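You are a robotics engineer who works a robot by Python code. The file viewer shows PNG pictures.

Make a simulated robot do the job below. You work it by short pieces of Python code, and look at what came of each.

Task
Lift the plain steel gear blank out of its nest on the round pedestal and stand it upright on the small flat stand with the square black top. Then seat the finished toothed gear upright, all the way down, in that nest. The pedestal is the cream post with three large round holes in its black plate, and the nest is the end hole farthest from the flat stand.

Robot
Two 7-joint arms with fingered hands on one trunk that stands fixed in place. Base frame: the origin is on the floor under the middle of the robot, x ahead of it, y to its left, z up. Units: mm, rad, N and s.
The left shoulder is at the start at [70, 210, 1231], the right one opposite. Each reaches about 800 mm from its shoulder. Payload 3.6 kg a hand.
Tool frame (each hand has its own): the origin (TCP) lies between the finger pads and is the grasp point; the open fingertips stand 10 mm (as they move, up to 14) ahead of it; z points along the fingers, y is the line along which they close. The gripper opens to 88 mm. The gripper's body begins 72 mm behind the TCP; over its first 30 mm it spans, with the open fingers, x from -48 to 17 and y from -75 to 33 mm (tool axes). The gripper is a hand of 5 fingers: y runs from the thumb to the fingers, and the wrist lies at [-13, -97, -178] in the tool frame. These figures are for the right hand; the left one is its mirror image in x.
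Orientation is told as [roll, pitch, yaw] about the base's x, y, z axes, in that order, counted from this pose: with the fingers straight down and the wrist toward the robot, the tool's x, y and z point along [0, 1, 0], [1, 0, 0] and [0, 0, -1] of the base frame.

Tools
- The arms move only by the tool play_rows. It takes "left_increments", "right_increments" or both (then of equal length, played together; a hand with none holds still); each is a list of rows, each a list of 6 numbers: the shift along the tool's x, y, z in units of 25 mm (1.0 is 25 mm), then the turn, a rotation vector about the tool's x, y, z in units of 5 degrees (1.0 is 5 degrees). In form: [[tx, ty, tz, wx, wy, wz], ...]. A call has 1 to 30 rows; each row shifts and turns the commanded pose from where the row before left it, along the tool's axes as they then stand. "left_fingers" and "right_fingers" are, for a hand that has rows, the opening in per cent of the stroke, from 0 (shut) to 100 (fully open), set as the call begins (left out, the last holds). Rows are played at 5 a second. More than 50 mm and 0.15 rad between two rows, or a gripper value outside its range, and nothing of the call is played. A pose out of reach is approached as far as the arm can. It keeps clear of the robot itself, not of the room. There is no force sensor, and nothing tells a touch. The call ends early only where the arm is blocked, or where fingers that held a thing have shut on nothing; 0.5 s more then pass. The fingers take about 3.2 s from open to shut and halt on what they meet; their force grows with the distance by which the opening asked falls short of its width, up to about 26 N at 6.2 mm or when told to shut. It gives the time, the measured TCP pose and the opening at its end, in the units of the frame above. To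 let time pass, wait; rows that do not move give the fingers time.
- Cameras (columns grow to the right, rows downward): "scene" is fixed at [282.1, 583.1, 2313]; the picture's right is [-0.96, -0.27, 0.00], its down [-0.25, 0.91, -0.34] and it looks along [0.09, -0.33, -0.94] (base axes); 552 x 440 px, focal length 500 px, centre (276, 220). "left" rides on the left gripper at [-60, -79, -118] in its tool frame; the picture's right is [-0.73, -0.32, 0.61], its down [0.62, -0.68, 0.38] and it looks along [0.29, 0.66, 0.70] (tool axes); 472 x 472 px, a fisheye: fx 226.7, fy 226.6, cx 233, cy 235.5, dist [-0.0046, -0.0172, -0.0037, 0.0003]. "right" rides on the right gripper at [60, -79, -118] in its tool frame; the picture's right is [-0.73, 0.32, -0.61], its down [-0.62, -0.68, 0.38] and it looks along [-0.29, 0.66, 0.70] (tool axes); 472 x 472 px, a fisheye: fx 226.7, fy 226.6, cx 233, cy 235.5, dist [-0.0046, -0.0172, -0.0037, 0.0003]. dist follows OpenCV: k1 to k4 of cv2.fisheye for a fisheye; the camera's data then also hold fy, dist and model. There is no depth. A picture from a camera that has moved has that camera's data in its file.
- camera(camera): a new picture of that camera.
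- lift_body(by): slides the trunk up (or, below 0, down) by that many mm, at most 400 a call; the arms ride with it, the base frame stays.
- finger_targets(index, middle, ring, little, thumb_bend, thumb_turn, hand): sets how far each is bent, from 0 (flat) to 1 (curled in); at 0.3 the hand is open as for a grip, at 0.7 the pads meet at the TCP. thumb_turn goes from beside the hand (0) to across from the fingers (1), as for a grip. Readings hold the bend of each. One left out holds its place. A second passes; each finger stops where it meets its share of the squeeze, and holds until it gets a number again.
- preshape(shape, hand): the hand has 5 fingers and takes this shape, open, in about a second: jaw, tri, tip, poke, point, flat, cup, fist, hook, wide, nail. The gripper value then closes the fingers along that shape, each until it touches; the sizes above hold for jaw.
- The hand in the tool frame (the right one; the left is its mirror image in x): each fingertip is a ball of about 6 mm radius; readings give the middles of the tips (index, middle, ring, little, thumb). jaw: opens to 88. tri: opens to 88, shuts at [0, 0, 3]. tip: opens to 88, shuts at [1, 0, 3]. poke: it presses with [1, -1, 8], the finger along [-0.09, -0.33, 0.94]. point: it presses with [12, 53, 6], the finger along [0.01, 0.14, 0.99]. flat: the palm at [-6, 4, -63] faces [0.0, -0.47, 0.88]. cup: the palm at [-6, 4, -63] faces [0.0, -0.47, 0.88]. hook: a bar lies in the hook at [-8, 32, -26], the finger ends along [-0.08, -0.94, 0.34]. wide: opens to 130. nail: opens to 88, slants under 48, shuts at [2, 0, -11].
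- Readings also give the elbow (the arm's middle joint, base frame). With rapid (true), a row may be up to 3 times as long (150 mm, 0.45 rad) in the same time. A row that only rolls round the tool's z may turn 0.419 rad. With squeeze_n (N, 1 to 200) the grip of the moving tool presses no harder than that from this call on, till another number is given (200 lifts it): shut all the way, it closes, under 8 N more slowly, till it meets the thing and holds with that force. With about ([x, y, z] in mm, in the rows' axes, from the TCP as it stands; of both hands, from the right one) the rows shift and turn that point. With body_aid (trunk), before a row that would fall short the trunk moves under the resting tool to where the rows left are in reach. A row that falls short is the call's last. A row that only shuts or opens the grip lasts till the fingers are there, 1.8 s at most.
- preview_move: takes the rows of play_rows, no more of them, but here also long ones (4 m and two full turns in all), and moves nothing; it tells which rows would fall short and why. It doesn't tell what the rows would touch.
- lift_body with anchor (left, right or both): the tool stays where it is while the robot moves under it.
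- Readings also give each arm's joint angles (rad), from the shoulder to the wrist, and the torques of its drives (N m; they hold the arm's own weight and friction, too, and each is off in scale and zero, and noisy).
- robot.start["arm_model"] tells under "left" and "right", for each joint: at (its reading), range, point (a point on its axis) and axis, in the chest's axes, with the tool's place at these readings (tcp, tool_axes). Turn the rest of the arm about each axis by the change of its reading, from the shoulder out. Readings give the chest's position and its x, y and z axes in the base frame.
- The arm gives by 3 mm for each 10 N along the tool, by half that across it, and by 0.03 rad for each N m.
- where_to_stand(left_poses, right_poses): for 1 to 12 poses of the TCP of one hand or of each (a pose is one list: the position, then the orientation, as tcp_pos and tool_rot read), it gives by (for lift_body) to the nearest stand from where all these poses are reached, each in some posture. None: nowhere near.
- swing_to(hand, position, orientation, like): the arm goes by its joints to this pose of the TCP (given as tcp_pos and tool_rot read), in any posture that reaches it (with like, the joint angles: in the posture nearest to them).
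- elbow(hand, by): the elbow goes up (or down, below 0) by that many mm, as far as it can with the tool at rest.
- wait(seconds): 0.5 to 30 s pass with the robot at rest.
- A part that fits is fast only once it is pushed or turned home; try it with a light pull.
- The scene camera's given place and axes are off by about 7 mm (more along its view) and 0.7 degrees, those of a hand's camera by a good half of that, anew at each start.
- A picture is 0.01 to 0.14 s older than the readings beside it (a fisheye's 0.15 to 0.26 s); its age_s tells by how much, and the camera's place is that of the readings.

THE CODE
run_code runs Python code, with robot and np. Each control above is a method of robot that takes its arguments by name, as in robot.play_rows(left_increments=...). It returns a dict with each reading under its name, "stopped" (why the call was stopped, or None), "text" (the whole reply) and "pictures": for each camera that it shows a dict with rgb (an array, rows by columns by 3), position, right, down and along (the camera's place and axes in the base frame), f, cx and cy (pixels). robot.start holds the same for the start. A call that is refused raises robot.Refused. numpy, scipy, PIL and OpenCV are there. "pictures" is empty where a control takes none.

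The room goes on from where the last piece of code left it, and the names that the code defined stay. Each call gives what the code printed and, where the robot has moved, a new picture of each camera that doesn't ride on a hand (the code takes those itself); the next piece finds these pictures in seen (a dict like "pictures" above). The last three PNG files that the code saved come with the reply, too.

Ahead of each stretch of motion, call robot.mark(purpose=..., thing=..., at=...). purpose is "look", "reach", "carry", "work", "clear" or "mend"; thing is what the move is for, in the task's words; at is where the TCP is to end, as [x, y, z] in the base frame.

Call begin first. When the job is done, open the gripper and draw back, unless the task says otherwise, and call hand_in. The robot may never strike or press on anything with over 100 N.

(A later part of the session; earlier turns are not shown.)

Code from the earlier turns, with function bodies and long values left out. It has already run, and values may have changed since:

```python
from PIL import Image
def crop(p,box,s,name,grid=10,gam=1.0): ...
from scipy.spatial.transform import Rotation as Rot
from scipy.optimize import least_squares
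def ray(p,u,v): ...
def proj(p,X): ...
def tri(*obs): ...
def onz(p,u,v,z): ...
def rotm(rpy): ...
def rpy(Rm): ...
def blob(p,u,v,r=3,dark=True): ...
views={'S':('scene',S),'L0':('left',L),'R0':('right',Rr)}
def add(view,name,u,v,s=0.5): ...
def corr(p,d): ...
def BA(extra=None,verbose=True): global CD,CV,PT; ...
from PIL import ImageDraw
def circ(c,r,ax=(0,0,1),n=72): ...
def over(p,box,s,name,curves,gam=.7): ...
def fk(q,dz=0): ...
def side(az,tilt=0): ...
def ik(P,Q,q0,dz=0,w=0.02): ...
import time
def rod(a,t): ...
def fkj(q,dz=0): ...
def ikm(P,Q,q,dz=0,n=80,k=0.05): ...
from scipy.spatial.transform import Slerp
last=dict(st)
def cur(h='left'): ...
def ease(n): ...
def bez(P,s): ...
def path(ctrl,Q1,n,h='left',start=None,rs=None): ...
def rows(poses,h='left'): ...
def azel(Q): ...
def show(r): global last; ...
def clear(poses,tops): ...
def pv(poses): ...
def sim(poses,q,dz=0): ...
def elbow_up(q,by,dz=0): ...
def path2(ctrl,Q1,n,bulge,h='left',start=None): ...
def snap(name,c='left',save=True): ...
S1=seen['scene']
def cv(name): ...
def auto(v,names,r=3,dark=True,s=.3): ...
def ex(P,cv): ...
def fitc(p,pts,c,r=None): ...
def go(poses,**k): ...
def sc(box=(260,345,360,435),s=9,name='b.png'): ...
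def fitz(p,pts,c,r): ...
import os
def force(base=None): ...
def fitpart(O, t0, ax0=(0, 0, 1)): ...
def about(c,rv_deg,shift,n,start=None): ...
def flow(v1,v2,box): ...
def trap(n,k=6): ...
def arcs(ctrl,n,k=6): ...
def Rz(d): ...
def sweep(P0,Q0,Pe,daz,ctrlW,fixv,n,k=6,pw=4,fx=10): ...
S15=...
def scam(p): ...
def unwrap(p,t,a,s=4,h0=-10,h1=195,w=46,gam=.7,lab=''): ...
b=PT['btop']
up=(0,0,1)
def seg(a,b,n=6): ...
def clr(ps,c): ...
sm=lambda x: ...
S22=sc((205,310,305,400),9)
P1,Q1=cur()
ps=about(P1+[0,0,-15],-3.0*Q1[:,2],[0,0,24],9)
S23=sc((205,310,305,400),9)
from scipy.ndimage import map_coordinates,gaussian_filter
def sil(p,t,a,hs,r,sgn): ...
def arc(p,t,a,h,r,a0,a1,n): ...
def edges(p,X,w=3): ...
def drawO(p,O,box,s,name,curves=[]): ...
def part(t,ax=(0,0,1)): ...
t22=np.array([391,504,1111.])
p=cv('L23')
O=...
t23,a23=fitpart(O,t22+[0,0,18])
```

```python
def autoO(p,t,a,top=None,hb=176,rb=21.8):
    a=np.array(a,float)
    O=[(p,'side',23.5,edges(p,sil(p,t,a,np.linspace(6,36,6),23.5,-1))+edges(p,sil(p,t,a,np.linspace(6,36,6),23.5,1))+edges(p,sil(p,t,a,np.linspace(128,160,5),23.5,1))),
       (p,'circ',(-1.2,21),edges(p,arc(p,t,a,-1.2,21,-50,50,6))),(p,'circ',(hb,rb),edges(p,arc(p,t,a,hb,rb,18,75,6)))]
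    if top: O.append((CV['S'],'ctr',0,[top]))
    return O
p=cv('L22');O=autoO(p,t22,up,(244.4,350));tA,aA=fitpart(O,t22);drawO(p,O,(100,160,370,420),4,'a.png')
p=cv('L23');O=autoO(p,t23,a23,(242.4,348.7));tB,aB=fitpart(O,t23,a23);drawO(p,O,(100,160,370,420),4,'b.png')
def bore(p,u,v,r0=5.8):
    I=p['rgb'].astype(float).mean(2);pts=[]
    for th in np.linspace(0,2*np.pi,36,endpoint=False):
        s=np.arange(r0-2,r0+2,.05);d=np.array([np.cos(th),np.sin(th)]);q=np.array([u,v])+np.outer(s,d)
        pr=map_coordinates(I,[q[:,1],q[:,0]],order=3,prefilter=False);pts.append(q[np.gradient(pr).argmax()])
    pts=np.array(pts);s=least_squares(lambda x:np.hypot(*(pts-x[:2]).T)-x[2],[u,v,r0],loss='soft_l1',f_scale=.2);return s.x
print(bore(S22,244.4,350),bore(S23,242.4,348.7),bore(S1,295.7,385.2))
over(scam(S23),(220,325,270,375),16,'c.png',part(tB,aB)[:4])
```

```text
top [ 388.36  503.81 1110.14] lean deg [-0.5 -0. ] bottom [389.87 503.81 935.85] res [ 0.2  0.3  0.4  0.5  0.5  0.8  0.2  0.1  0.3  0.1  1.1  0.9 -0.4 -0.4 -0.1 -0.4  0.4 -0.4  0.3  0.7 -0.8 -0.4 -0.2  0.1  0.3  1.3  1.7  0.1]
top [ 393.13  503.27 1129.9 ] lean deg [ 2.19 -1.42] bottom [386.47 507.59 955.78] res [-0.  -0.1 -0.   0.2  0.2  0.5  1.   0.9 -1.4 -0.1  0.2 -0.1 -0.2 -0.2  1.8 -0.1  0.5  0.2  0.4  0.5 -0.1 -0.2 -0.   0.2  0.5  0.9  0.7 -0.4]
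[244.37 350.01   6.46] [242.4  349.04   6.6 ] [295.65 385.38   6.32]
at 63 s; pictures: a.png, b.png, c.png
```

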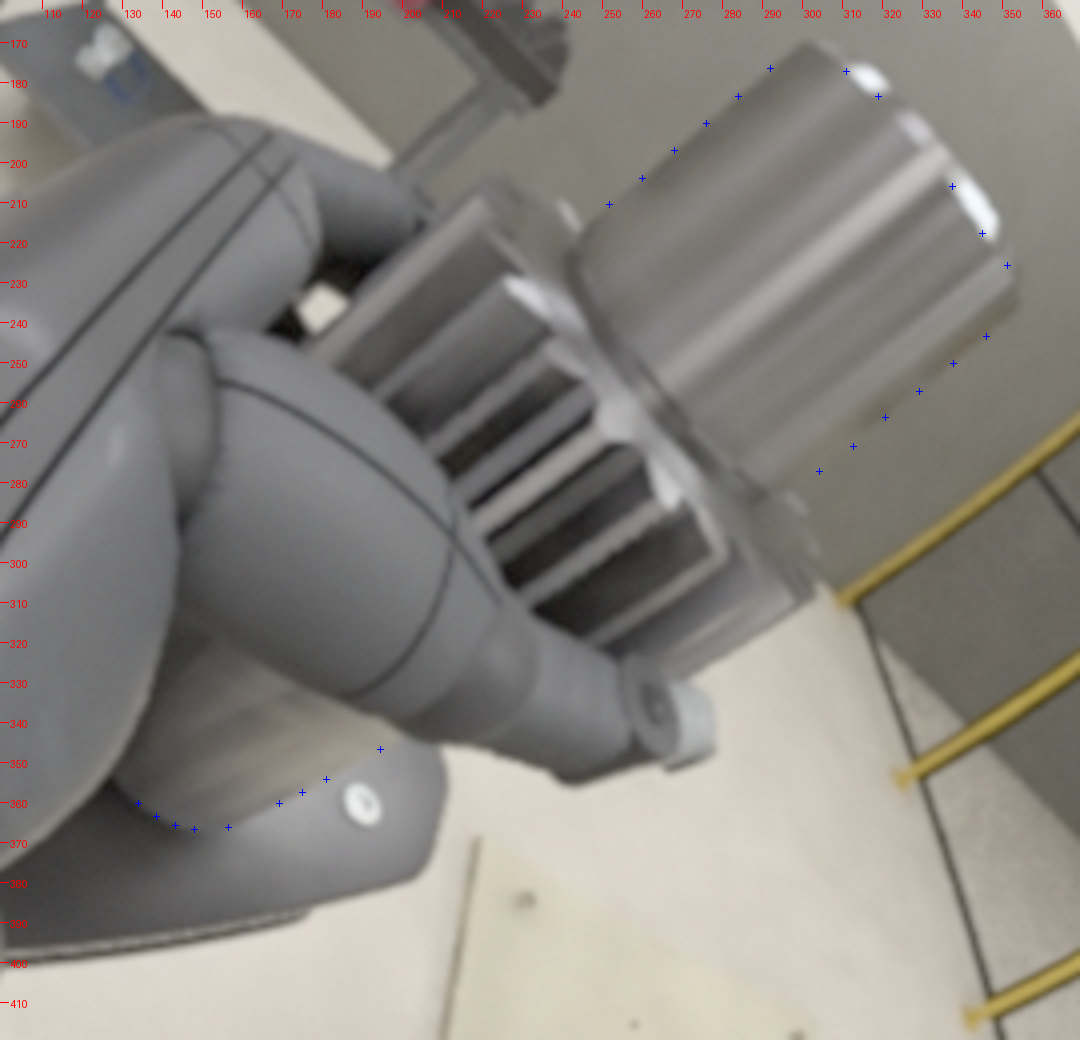

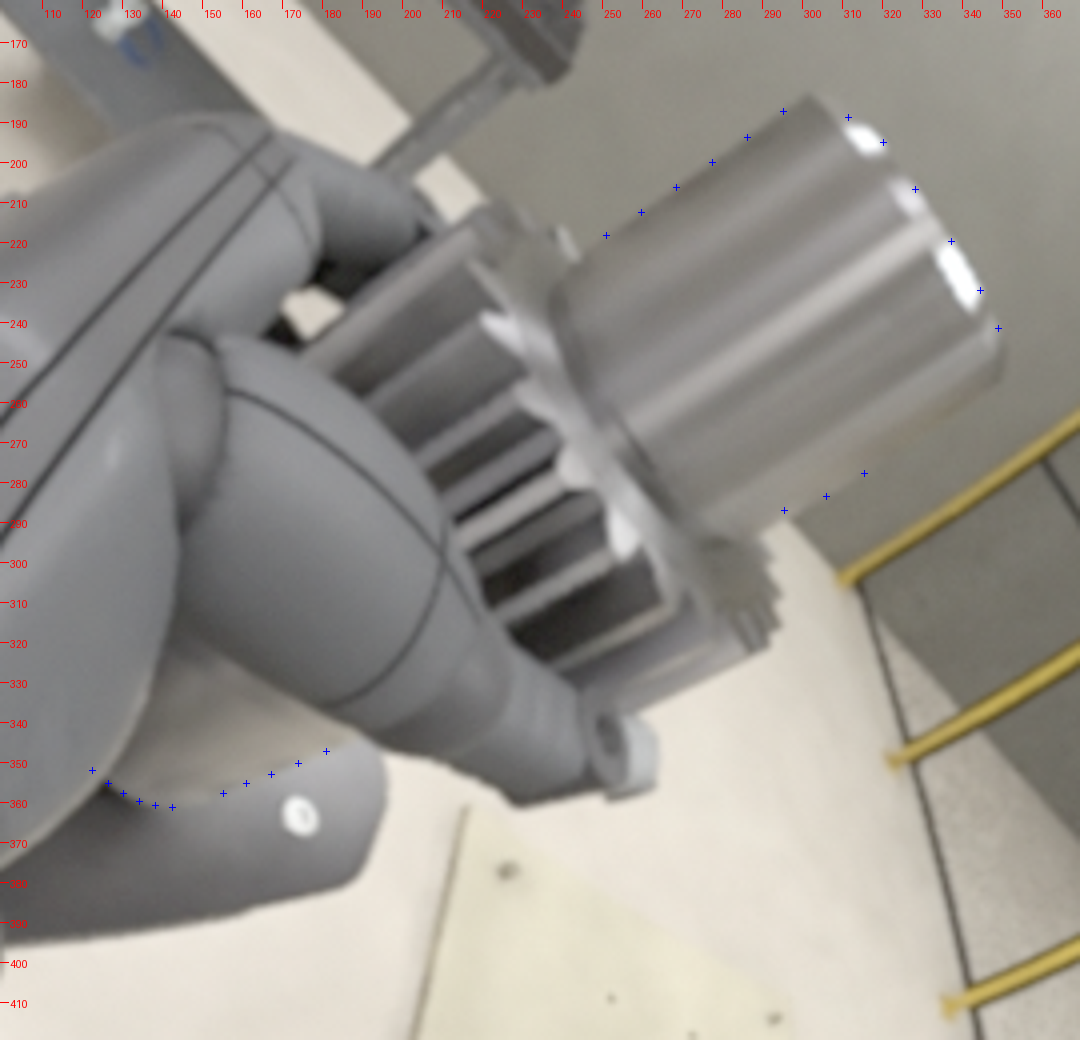

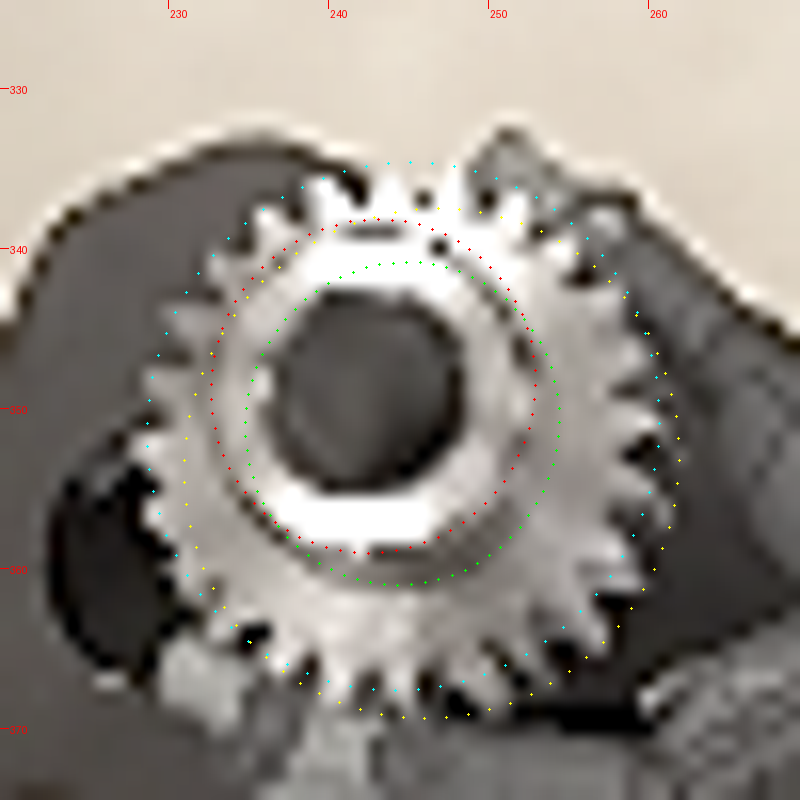

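```python
P1,Q1=cur();aB=np.array([np.radians(2.3),np.radians(-1.4),1]);aB/=np.linalg.norm(aB)
top_tool=Q1.T@(tB-P1);ax_tool=Q1.T@aB;bot_tool=top_tool-175*ax_tool
Qn=Rz(13)@Rot.from_rotvec(np.cross(aB,[0,0,1])).as_matrix()@Q1
nest=np.array([253.6,546.5,936.]);print(onz(CV['S'],294.9,386.4,936))
Pn=nest+[0,0,11]-Qn@bot_tool;print(Pn,azel(Qn))
ps=path([(P1+Pn)/2+[0,0,5],Pn],Qn,13)
tx=pv(ps+[(Pn-[0,0,66],Qn)]);print(tx)
if tx.startswith('every'):
    robot.mark(purpose='carry',thing='finished toothed gear',at=Pn.tolist())
    go(ps);time.sleep(.6)
    snap('L24',save=False);S24=sc()
    P1,Q1=cur();p=cv('L24');t0_=P1+Q1@top_tool;a0_=Q1@ax_tool;print(t0_,np.degrees(a0_))
    bo=bore(S24,*proj(CV['S'],t0_)[0],6.5);print(bo)
    O=autoO(p,t0_,a0_,tuple(bo[:2]));tB,aB=fitpart(O,t0_,a0_);drawO(p,O,(95,160,365,420),4,'a.png',part(tB,aB)+[circ(nest,25.5),circ(PT['mid'],21.5),circ(PT['pb'],5.5),circ(PT['pc'],5.5)])
```

```text
[252.21 546.36 936.  ]
[ 261.51  546.9  1051.57] [-2.26 -2.65 -3.95]
every row is in reach
stopped None t 66.6
left_tcp_pos [259.8, 545.3, 1054.3]
left_width 70.7
left_bend [0.36, 0.37, 0.5, 0.49, 0.37, 1.0]
left_fingertips [[-4.5, 43.7, 3.3], [10.9, 41.6, 2.7], [26.2, 27.6, 1.1], [36.4, 31.8, -9.1], [10.1, -40.8, 2.3]]
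left_joint angles [0.97, 2.393, -1.965, 2.407, 2.051, 1.035, 1.15]
left_joint torques [0.98, 11.64, 12.21, 0.8, -2.2, 4.72, 0.61]
left_elbow [-105.4, 440.7, 1268.3]
right_tcp_pos [421.9, -248.7, 1088.5]
chest position [1.6, 3.1, 1162.0]
az,tilt,roll [-2.29 -2.3  -4.13]
[ 252.34  545.1  1124.78] [ 0.36  0.16 57.29]
[296.81 384.56   6.59]
top [ 252.79  545.39 1125.61] lean deg [0.87 0.33] bottom [250.14 544.37 951.34] res [ 0.2  0.1  0.3 -0.1  0.2  0.5  0.9  0.9  0.7  0.6 -1.8  1.   0.2 -0.7 -0.6 -1.  -0.8 -0.  -2.7 -0.   0.   2.7  2.8  0.6 -1.2]
at 67 s; pictures: scene, b.png, a.png
```

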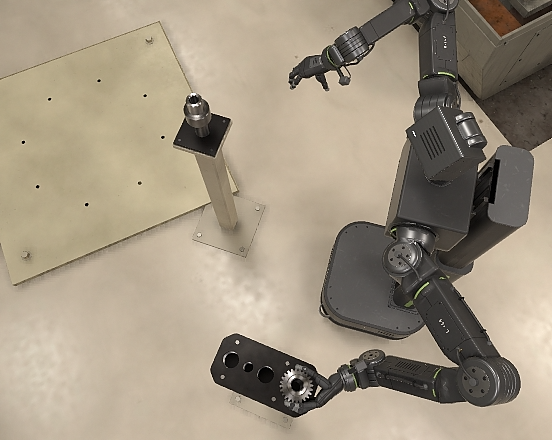

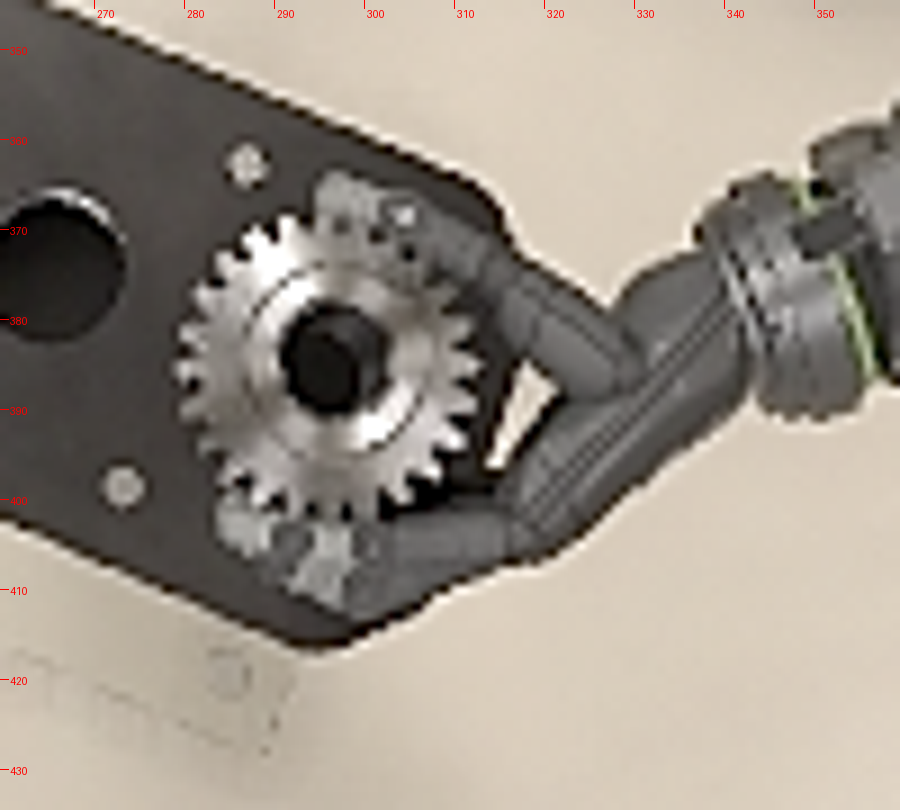

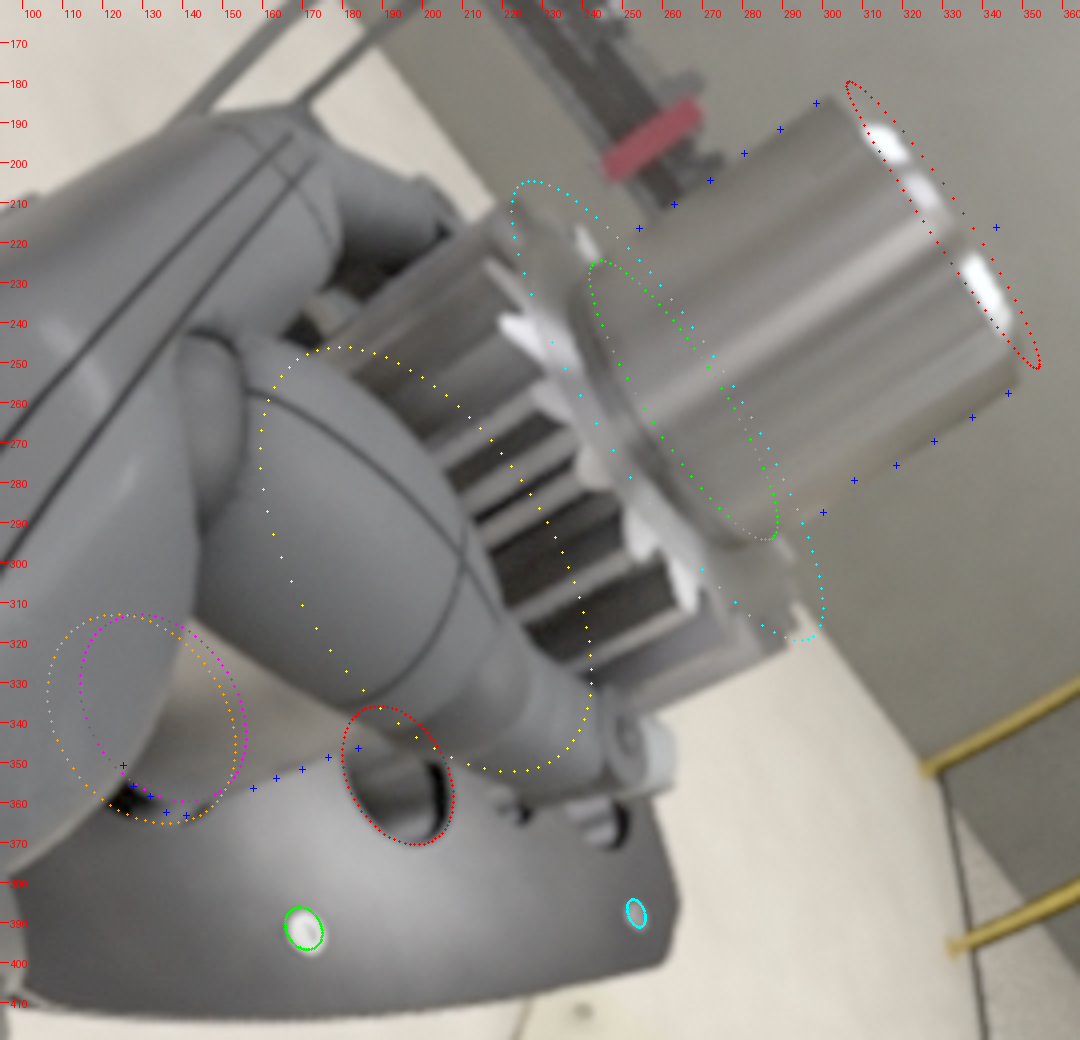

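```python
def camM(p): return np.c_[p['right'],p['down'],p['along']]
def xfer(v1,v2,t,a):
    p1,p2=cv(v1),cv(v2);M=camM(p2)@camM(p1).T;return p2['position']+M@(t-p1['position']),M@a
p=cv('L23');O=autoO(p,t23,a23,(242.4,349.04));t23,a23=fitpart(O,t23,a23)
t0_,a0_=xfer('L23','L24',t23,a23);print(t0_,np.degrees(a0_),t0_-175*a0_)
p=cv('L24')
print('scene top',onz(CV['S'],296.81,384.56,t0_[2]),'blank',onz(CV['S'],295.65,385.38,1062.3))
print(blob(p,170.5,392,6,False),proj(p,PT['pb']))
over(p,(105,325,185,405),12,'a.png',[circ(t0_-176*a0_,21.8,a0_),circ(nest,25.5),circ(PT['pb'],5.5)],gam=.5)
W=[np.array(crop(s_,(282,372,310,400),16,'t.png',grid=5,gam=.4)) for s_ in (S24,S1,S15)]
Image.fromarray(np.hstack(W)).save('b.png');os.remove('t.png')
print(proj(CV['S'],nest),proj(CV['S'],t0_-175*a0_))
```

```text
top [ 393.16  503.31 1129.9 ] lean deg [ 2.19 -1.4 ] bottom [386.49 507.58 955.78] res [-0.1 -0.1 -0.1  0.1  0.2  0.5  1.1  1.  -1.4 -0.1  0.2 -0.1 -0.2 -0.2  1.9 -0.2  0.5  0.2  0.4  0.5 -0.1 -0.2 -0.   0.2  0.5  0.9  0.7 -1.1]
[ 252.49  545.59 1122.57] [ 0.23  0.17 57.3 ] [251.8  545.08 947.57]
scene top [ 253.    546.75 1122.57] blank [ 253.76  547.29 1062.3 ]
(np.float64(171.27), np.float64(392.57)) [[170.51 391.67]]
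[[294.37 386.31]] [[295.3  385.84]]
at 67 s; pictures: a.png, b.png
```

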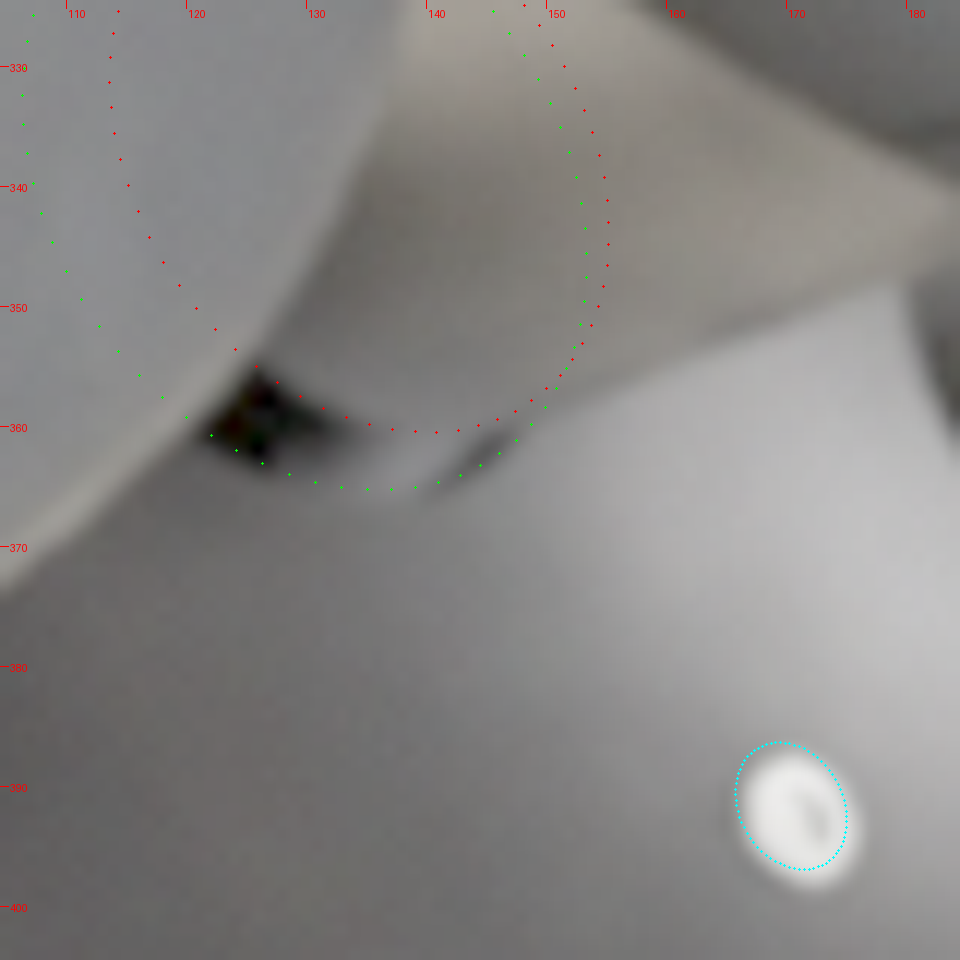

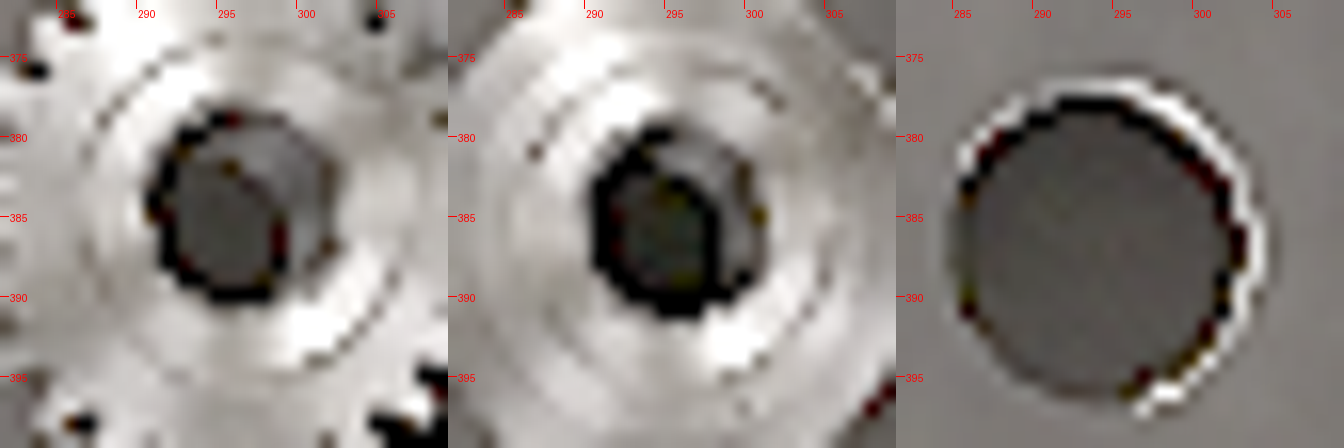

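```python
tq_load=np.array(last['left_joint torques']);P1,Q1=cur()
robot.mark(purpose='carry',thing='finished toothed gear',at=(P1+[1,.6,-62]).tolist())
go(path([P1+[1.2,.7,-6],P1+[1,.6,-25]],None,8));print(force(tq_load));time.sleep(.6)
snap('L25',save=False);S25=sc()
t0_,a0_=xfer('L23','L25',t23,a23);print(t0_,np.degrees(a0_),t0_-175*a0_)
bo=bore(S25,*proj(CV['S'],t0_)[0],6.5);print(bo,onz(CV['S'],*bo[:2],t0_[2]))
over(cv('L25'),(95,160,365,420),4,'a.png',part(t0_,a0_)+[circ(nest,25.5),circ(PT['pb'],5.5)],gam=.6)
```

```text
stopped None t 68.6
left_tcp_pos [262.8, 546.5, 1028.5]
left_width 70.7
left_bend [0.36, 0.37, 0.5, 0.49, 0.37, 1.0]
left_fingertips [[-4.5, 43.7, 3.3], [10.9, 41.6, 2.7], [26.2, 27.6, 1.1], [36.4, 31.8, -9.1], [10.1, -40.8, 2.3]]
left_joint angles [1.0, 2.314, -2.047, 2.361, 2.019, 1.096, 1.143]
left_joint torques [1.75, 10.57, 11.83, 0.92, -2.35, 4.78, 0.62]
left_elbow [-96.1, 453.0, 1250.3]
right_tcp_pos [422.2, -248.5, 1088.5]
chest position [1.8, 3.4, 1162.0]
az,tilt,roll [-2.29 -2.3  -4.13]
[-0.5  -0.89  0.15]
[ 252.68  547.02 1098.24] [ 0.1   0.22 57.3 ] [252.37 546.33 923.25]
[295.73 384.96   6.4 ] [ 254.6   547.45 1098.24]
at 69 s; pictures: scene, b.png, a.png
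```

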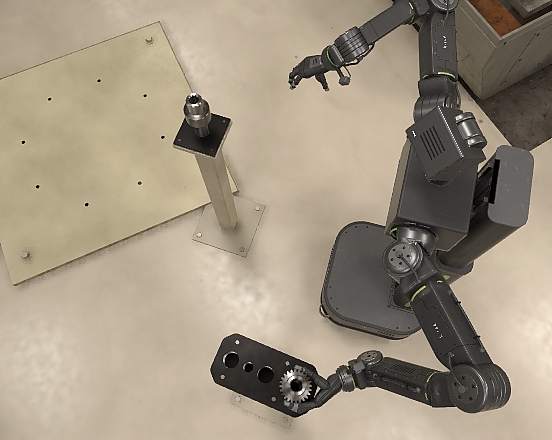

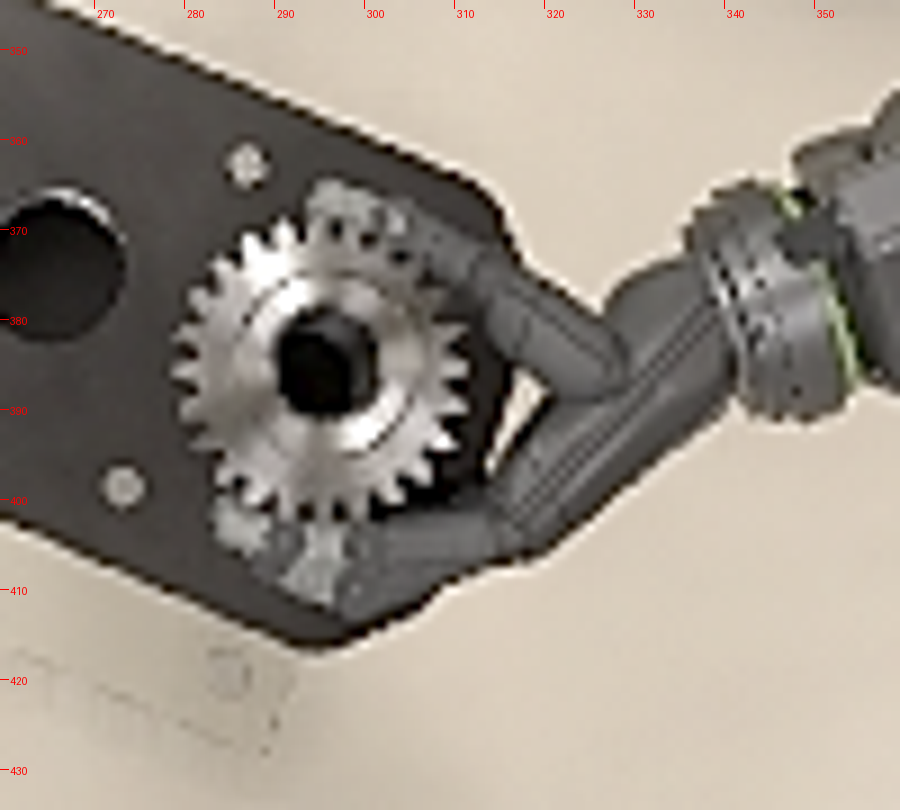

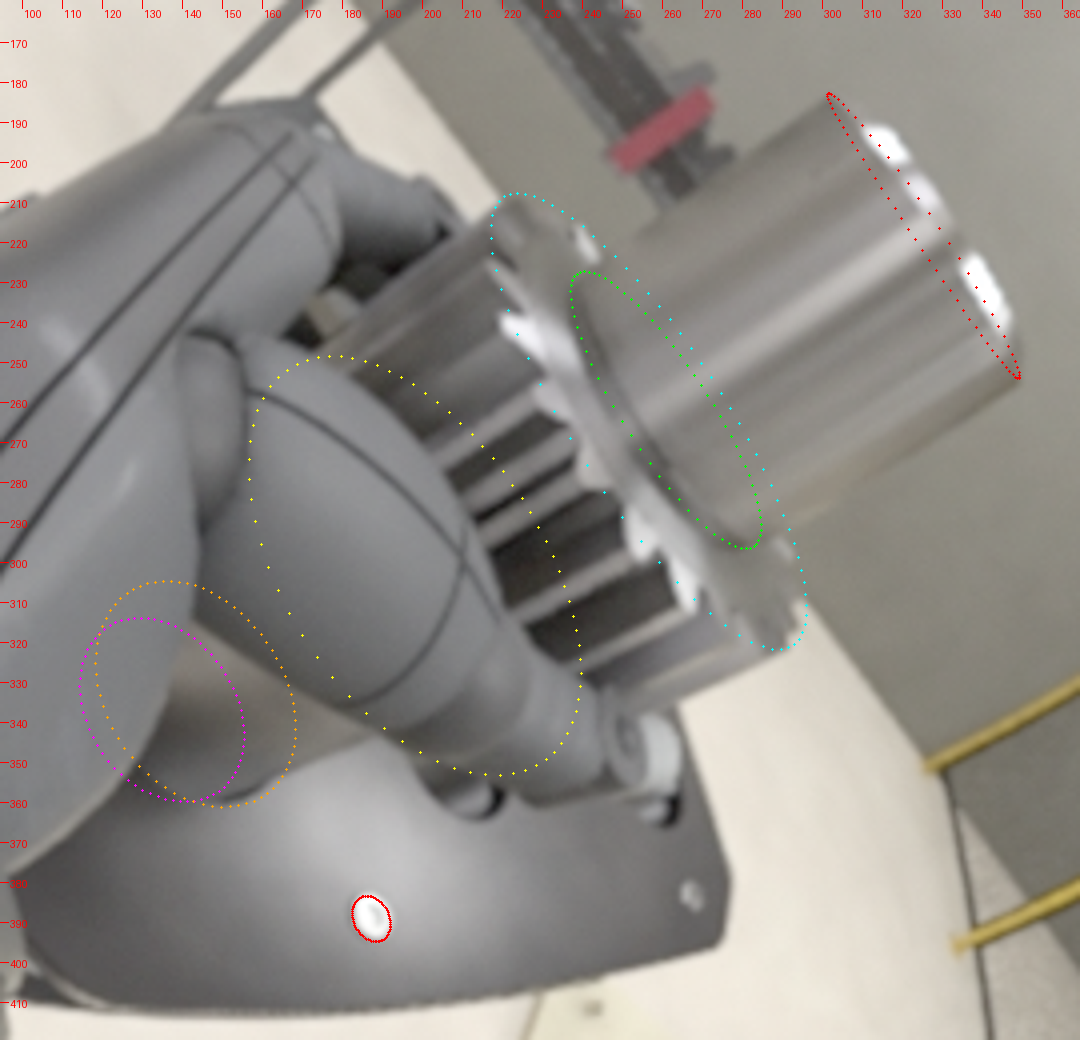

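```python
tq_load=np.array(last['left_joint torques']);P1,Q1=cur()
n=15;f=trap(n,5);sl=Slerp([0,1],Rot.from_matrix([Q1,side(-2.3)]))
ps=[(P1+np.array([-.5,0,-41])*s,sl(np.clip((41*s-33)/8,0,1)*.85).as_matrix()) for s in f]
robot.mark(purpose='carry',thing='finished toothed gear',at=ps[-1][0].tolist())
go(ps);print(force(tq_load));time.sleep(.6)
snap('L26',save=False);S26=sc()
bo=bore(S26,295.7,385.3,6.3);print(bo,onz(CV['S'],*bo[:2],1062.3))
over(cv('L26'),(95,160,365,420),4,'a.png',part(b)+[circ(nest,25.5),circ(PT['pb'],5.5)],gam=.6)
```

```text
stopped None t 72.0
left_tcp_pos [261.6, 545.8, 990.6]
left_width 70.7
left_bend [0.36, 0.37, 0.51, 0.51, 0.36, 1.0]
left_fingertips [[-5.2, 43.7, 2.4], [9.9, 42.8, 4.4], [23.5, 26.9, 2.3], [35.9, 29.2, -9.9], [3.0, -41.3, 3.0]]
left_joint angles [1.042, 2.182, -2.178, 2.264, 1.97, 1.215, 1.098]
left_joint torques [-2.08, 7.29, 4.67, 1.61, -1.27, 1.24, -0.06]
left_elbow [-74.1, 475.5, 1225.1]
right_tcp_pos [420.4, -249.3, 1089.2]
chest position [1.2, 1.2, 1162.7]
az,tilt,roll [-2.5  -0.76 -0.46]
[ -3.84  -4.94 -19.04]
[295.54 385.88   6.32] [ 253.73  548.44 1062.3 ]
at 72 s; pictures: scene, b.png, a.png
```

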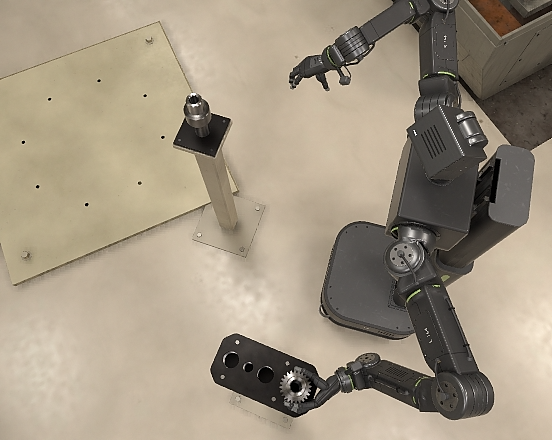

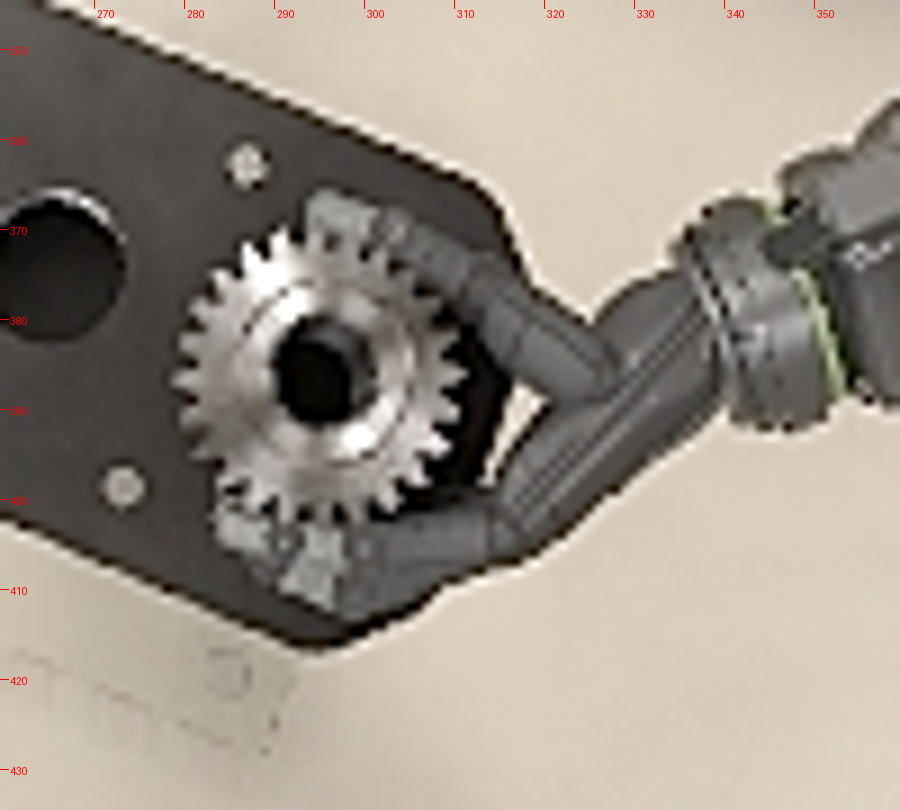

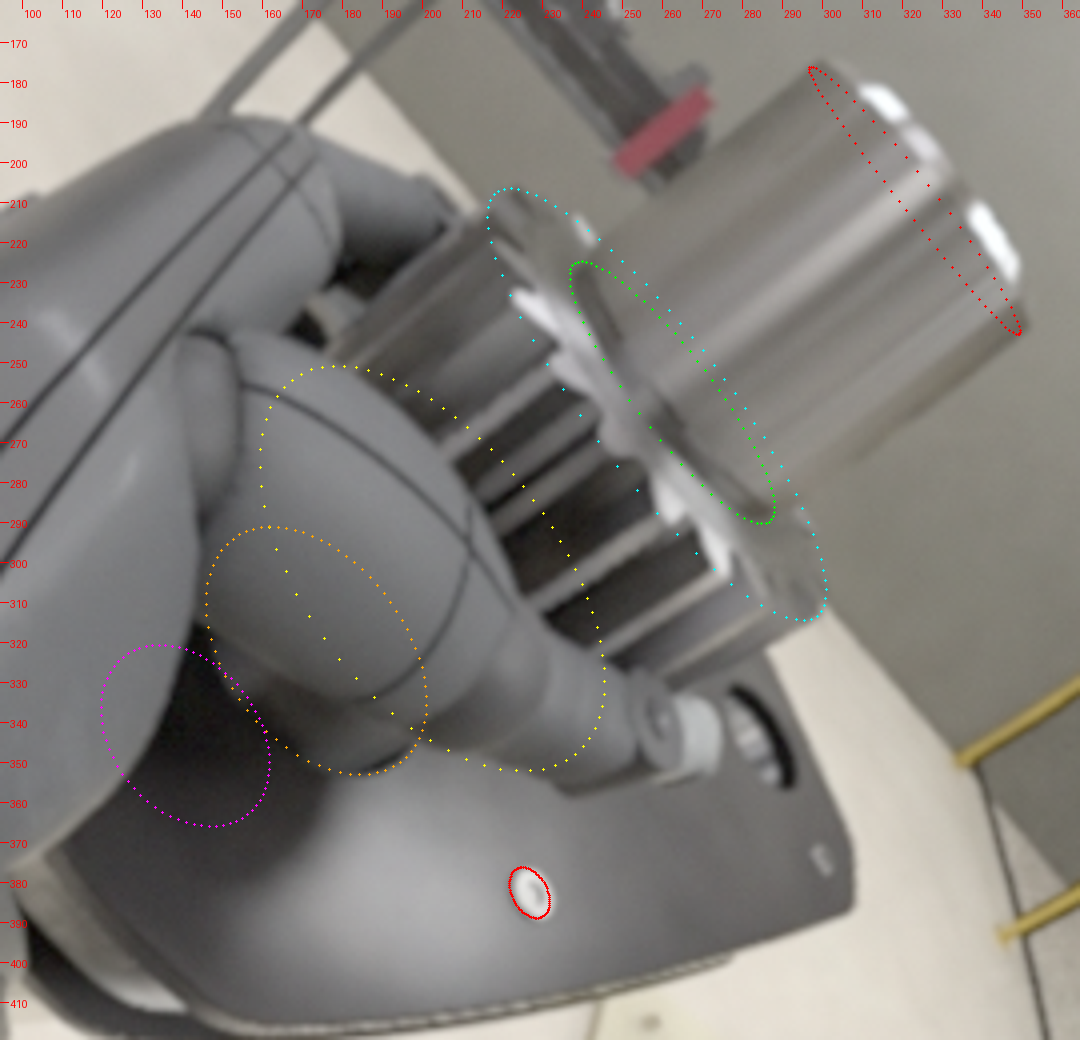

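```python
P1,Q1=cur()
robot.mark(purpose='clear',thing='finished toothed gear',at=(P1-[0,0,1]).tolist())
go([(P1-[0,0,1],Q1)]*8,left_fingers=100);print(force(tq_load));time.sleep(.6)
snap('L27',save=False);S27=sc()
bo=bore(S27,295.7,385.3,6.3);print(bo,onz(CV['S'],*bo[:2],1062.3))
Image.fromarray(np.hstack([unwrap(cv(v),b,up,lab=v,h1=170) for v in['L7','L9','L26','L27']])).save('a.png')
over(cv('L27'),(95,160,365,420),4,'c.png',part(b)+[circ(nest,25.5),circ(PT['pb'],5.5)],gam=.6)
```

```text
stopped None t 74.5
left_tcp_pos [261.9, 545.9, 986.4]
left_width 129.8
left_bend [0.13, 0.15, 0.12, 0.0, 0.0, 1.0]
left_fingertips [[-4.9, 69.8, -11.6], [8.6, 71.0, -10.9], [23.5, 71.4, -13.6], [37.1, 65.5, -30.2], [0.2, -70.8, -13.5]]
left_joint angles [1.047, 2.166, -2.19, 2.25, 1.972, 1.222, 1.094]
left_joint torques [-2.0, 5.79, 2.84, 0.14, -0.29, 0.53, 0.04]
left_elbow [-72.6, 480.0, 1222.9]
right_tcp_pos [420.5, -251.7, 1089.3]
chest position [0.4, 1.6, 1161.4]
az,tilt,roll [-2.51 -0.41 -0.34]
[ -2.76  -1.24 -24.8 ]
[295.56 385.9    6.33] [ 253.66  548.48 1062.3 ]
at 74 s; pictures: scene, b.png, a.png, c.png
```

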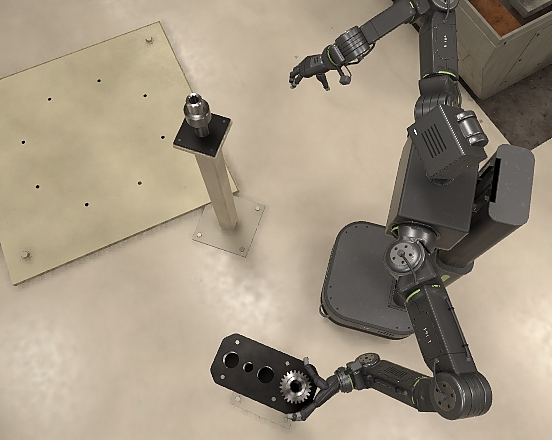

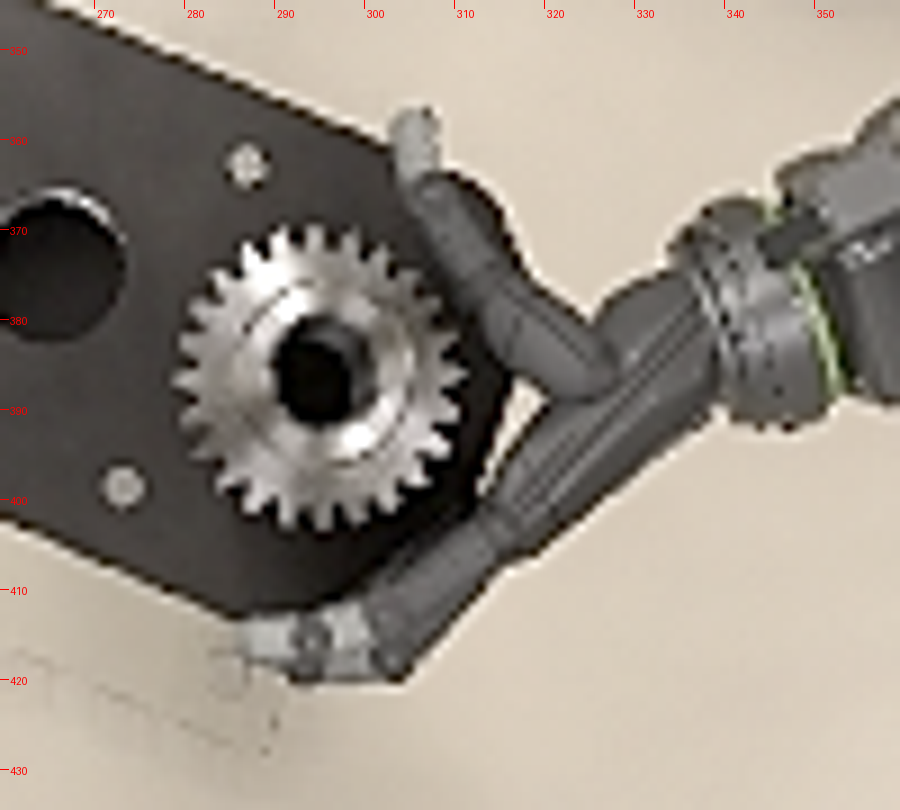

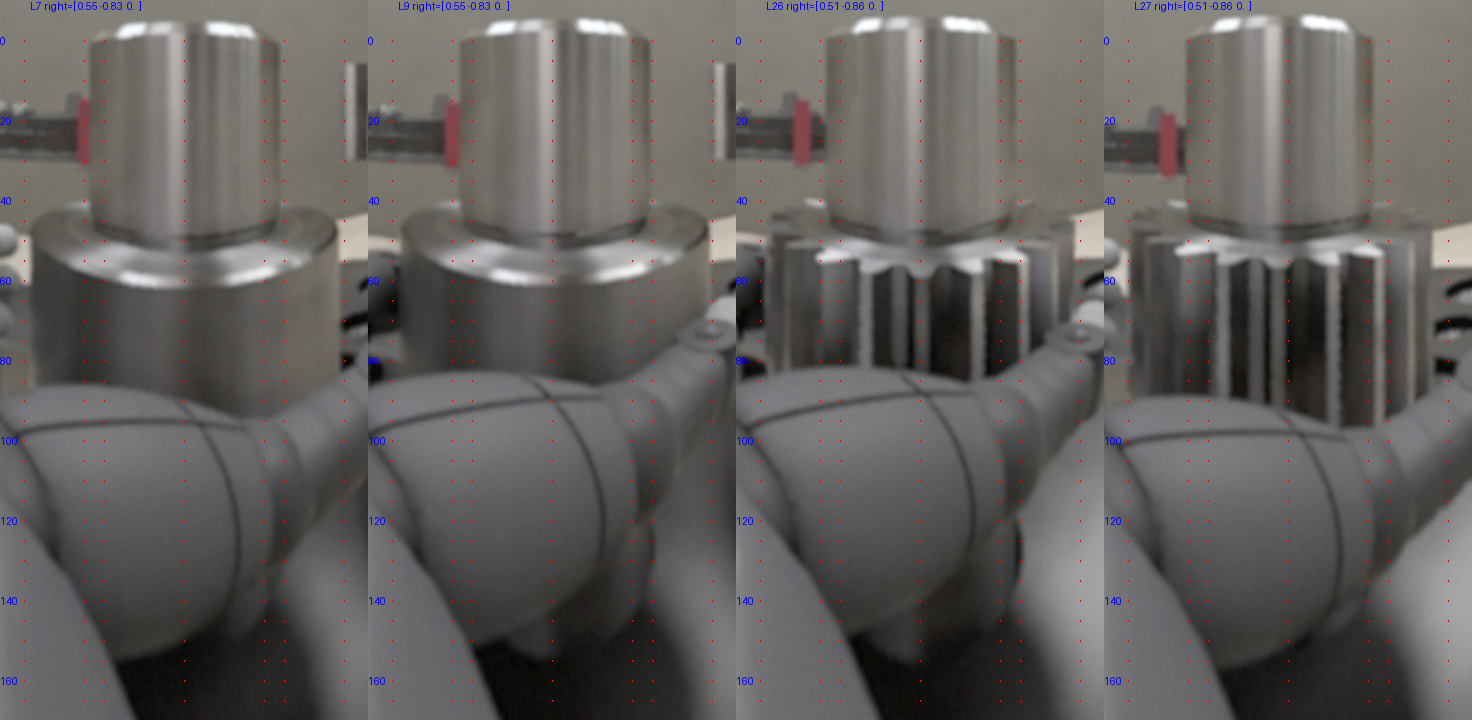

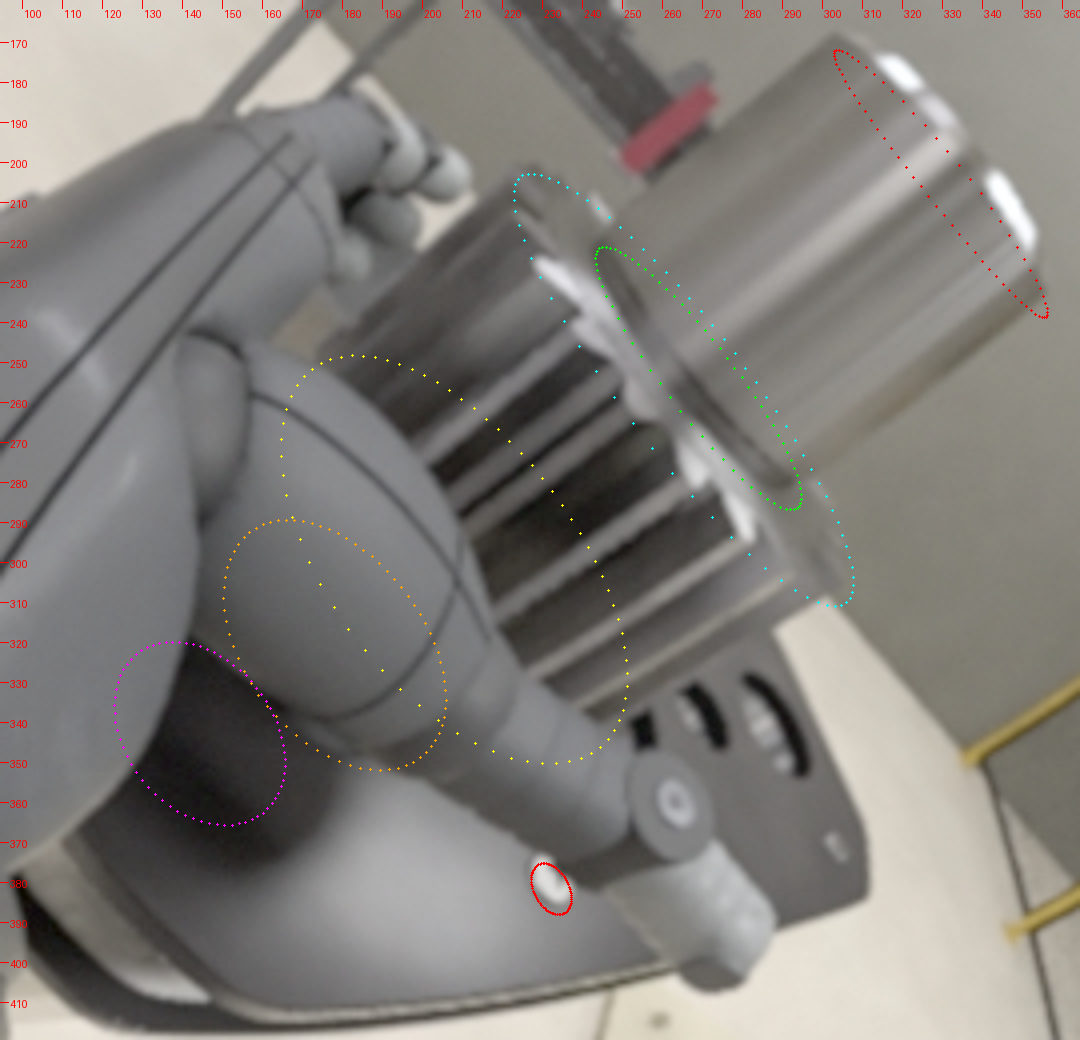

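```python
P1,Q1=cur()
ps=path([[225,546,1010],[212,548,1110],[215,575,1170]],side(-12),16,rs=lambda s:s**3)
print(clr(ps,b),[round(P[2]) for P,Q in ps]);tx=pv(ps);print(tx)
if not tx.startswith('every'):
    ps=path([[232,546,1010],[235,550,1130],[265,590,1175]],side(-10),16,rs=lambda s:s**3)
    print(clr(ps,b),[round(P[2]) for P,Q in ps]);tx=pv(ps);print(tx)
```

```text
[9, 11, 14, 18, 22, 25, 29, 31, 33, 34, 33, 33, 32, 30, 30, 29] [987, 990, 994, 1002, 1013, 1027, 1045, 1065, 1085, 1106, 1124, 1140, 1153, 1163, 1168, 1170]
left hand would fall short: row 12, 13, 14, 15 (row 12: joint 2, 6 at its end (1 is at the shoulder); short by 13.0 mm and 0.017 rad; another posture of the arm reaches the last pose; with body_aid the robot looks for a place from which the rows are in reach)
[9, 11, 13, 15, 17, 19, 18, 17, 13, 8, 1, -6, -12, -18, -21, -23] [987, 990, 995, 1003, 1015, 1032, 1051, 1073, 1095, 1116, 1135, 1150, 1161, 1169, 1174, 1175]
left hand would fall short: row 12, 13, 14, 16 (row 12: joint 2, 6 at its end (1 is at the shoulder); short by 14.0 mm and 0.017 rad; another posture of the arm reaches the last pose; with body_aid the robot looks for a place from which the rows are in reach)
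at 74 s; pictures: scene
```

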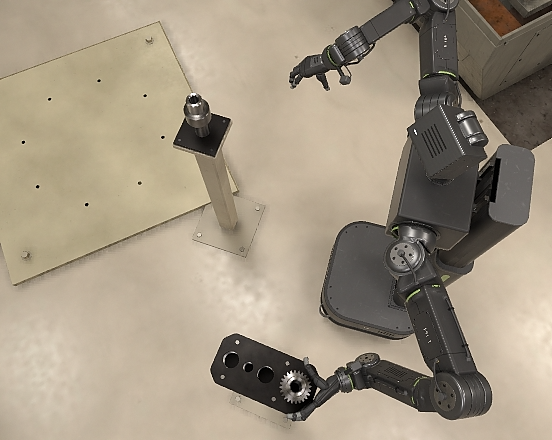

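```python
ps=path([[232,547,1000],[226,548,1050]],None,8);tx=pv(ps);print(tx,clr(ps,b))
if tx.startswith('every'):
    robot.mark(purpose='clear',thing='finished toothed gear',at=[226,548,1190])
    go(ps);show(robot.lift_body(by=140));time.sleep(.6)
    snap('L28');S28=sc((160,80,345,430),3);snap('R5','right')
    print(bore(S28,295.7,385.3,6.3))
```

```text
every row is in reach [10, 13, 18, 23, 27, 29, 30, 30]
stopped None t 76.6
left_tcp_pos [224.9, 547.7, 1050.8]
left_width 129.8
left_bend [0.13, 0.15, 0.12, 0.0, 0.0, 1.0]
left_fingertips [[-4.9, 69.8, -11.6], [8.6, 71.0, -10.9], [23.5, 71.4, -13.6], [37.1, 65.5, -30.2], [0.2, -70.8, -13.5]]
left_joint angles [0.888, 2.433, -2.037, 2.372, 1.906, 1.108, 1.234]
left_joint torques [-4.09, 7.65, 2.87, 0.16, -0.2, 0.65, -0.01]
left_elbow [-108.9, 430.9, 1288.3]
right_tcp_pos [420.4, -251.8, 1089.3]
chest position [0.4, 1.4, 1161.2]
az,tilt,roll [-2.39 -0.41 -0.34]
stopped None t 78.7
left_tcp_pos [225.4, 547.9, 1188.9]
left_width 129.8
left_bend [0.13, 0.15, 0.12, 0.0, 0.0, 1.0]
left_fingertips [[-4.9, 69.8, -11.6], [8.6, 71.0, -10.9], [23.5, 71.4, -13.6], [37.1, 65.5, -30.2], [0.2, -70.8, -13.5]]
left_joint angles [0.892, 2.428, -2.042, 2.367, 1.904, 1.114, 1.234]
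left_joint torques [-3.48, 6.99, 2.86, -0.06, -0.24, 0.52, 0.0]
left_elbow [-102.2, 431.0, 1426.8]
right_tcp_pos [420.1, -251.9, 1227.2]
chest position [0.3, 0.5, 1301.4]
az,tilt,roll [-2.39 -0.53 -0.23]
[295.37 385.95   6.36]
at 79 s; pictures: scene, L28.png, b.png, R5.png
```

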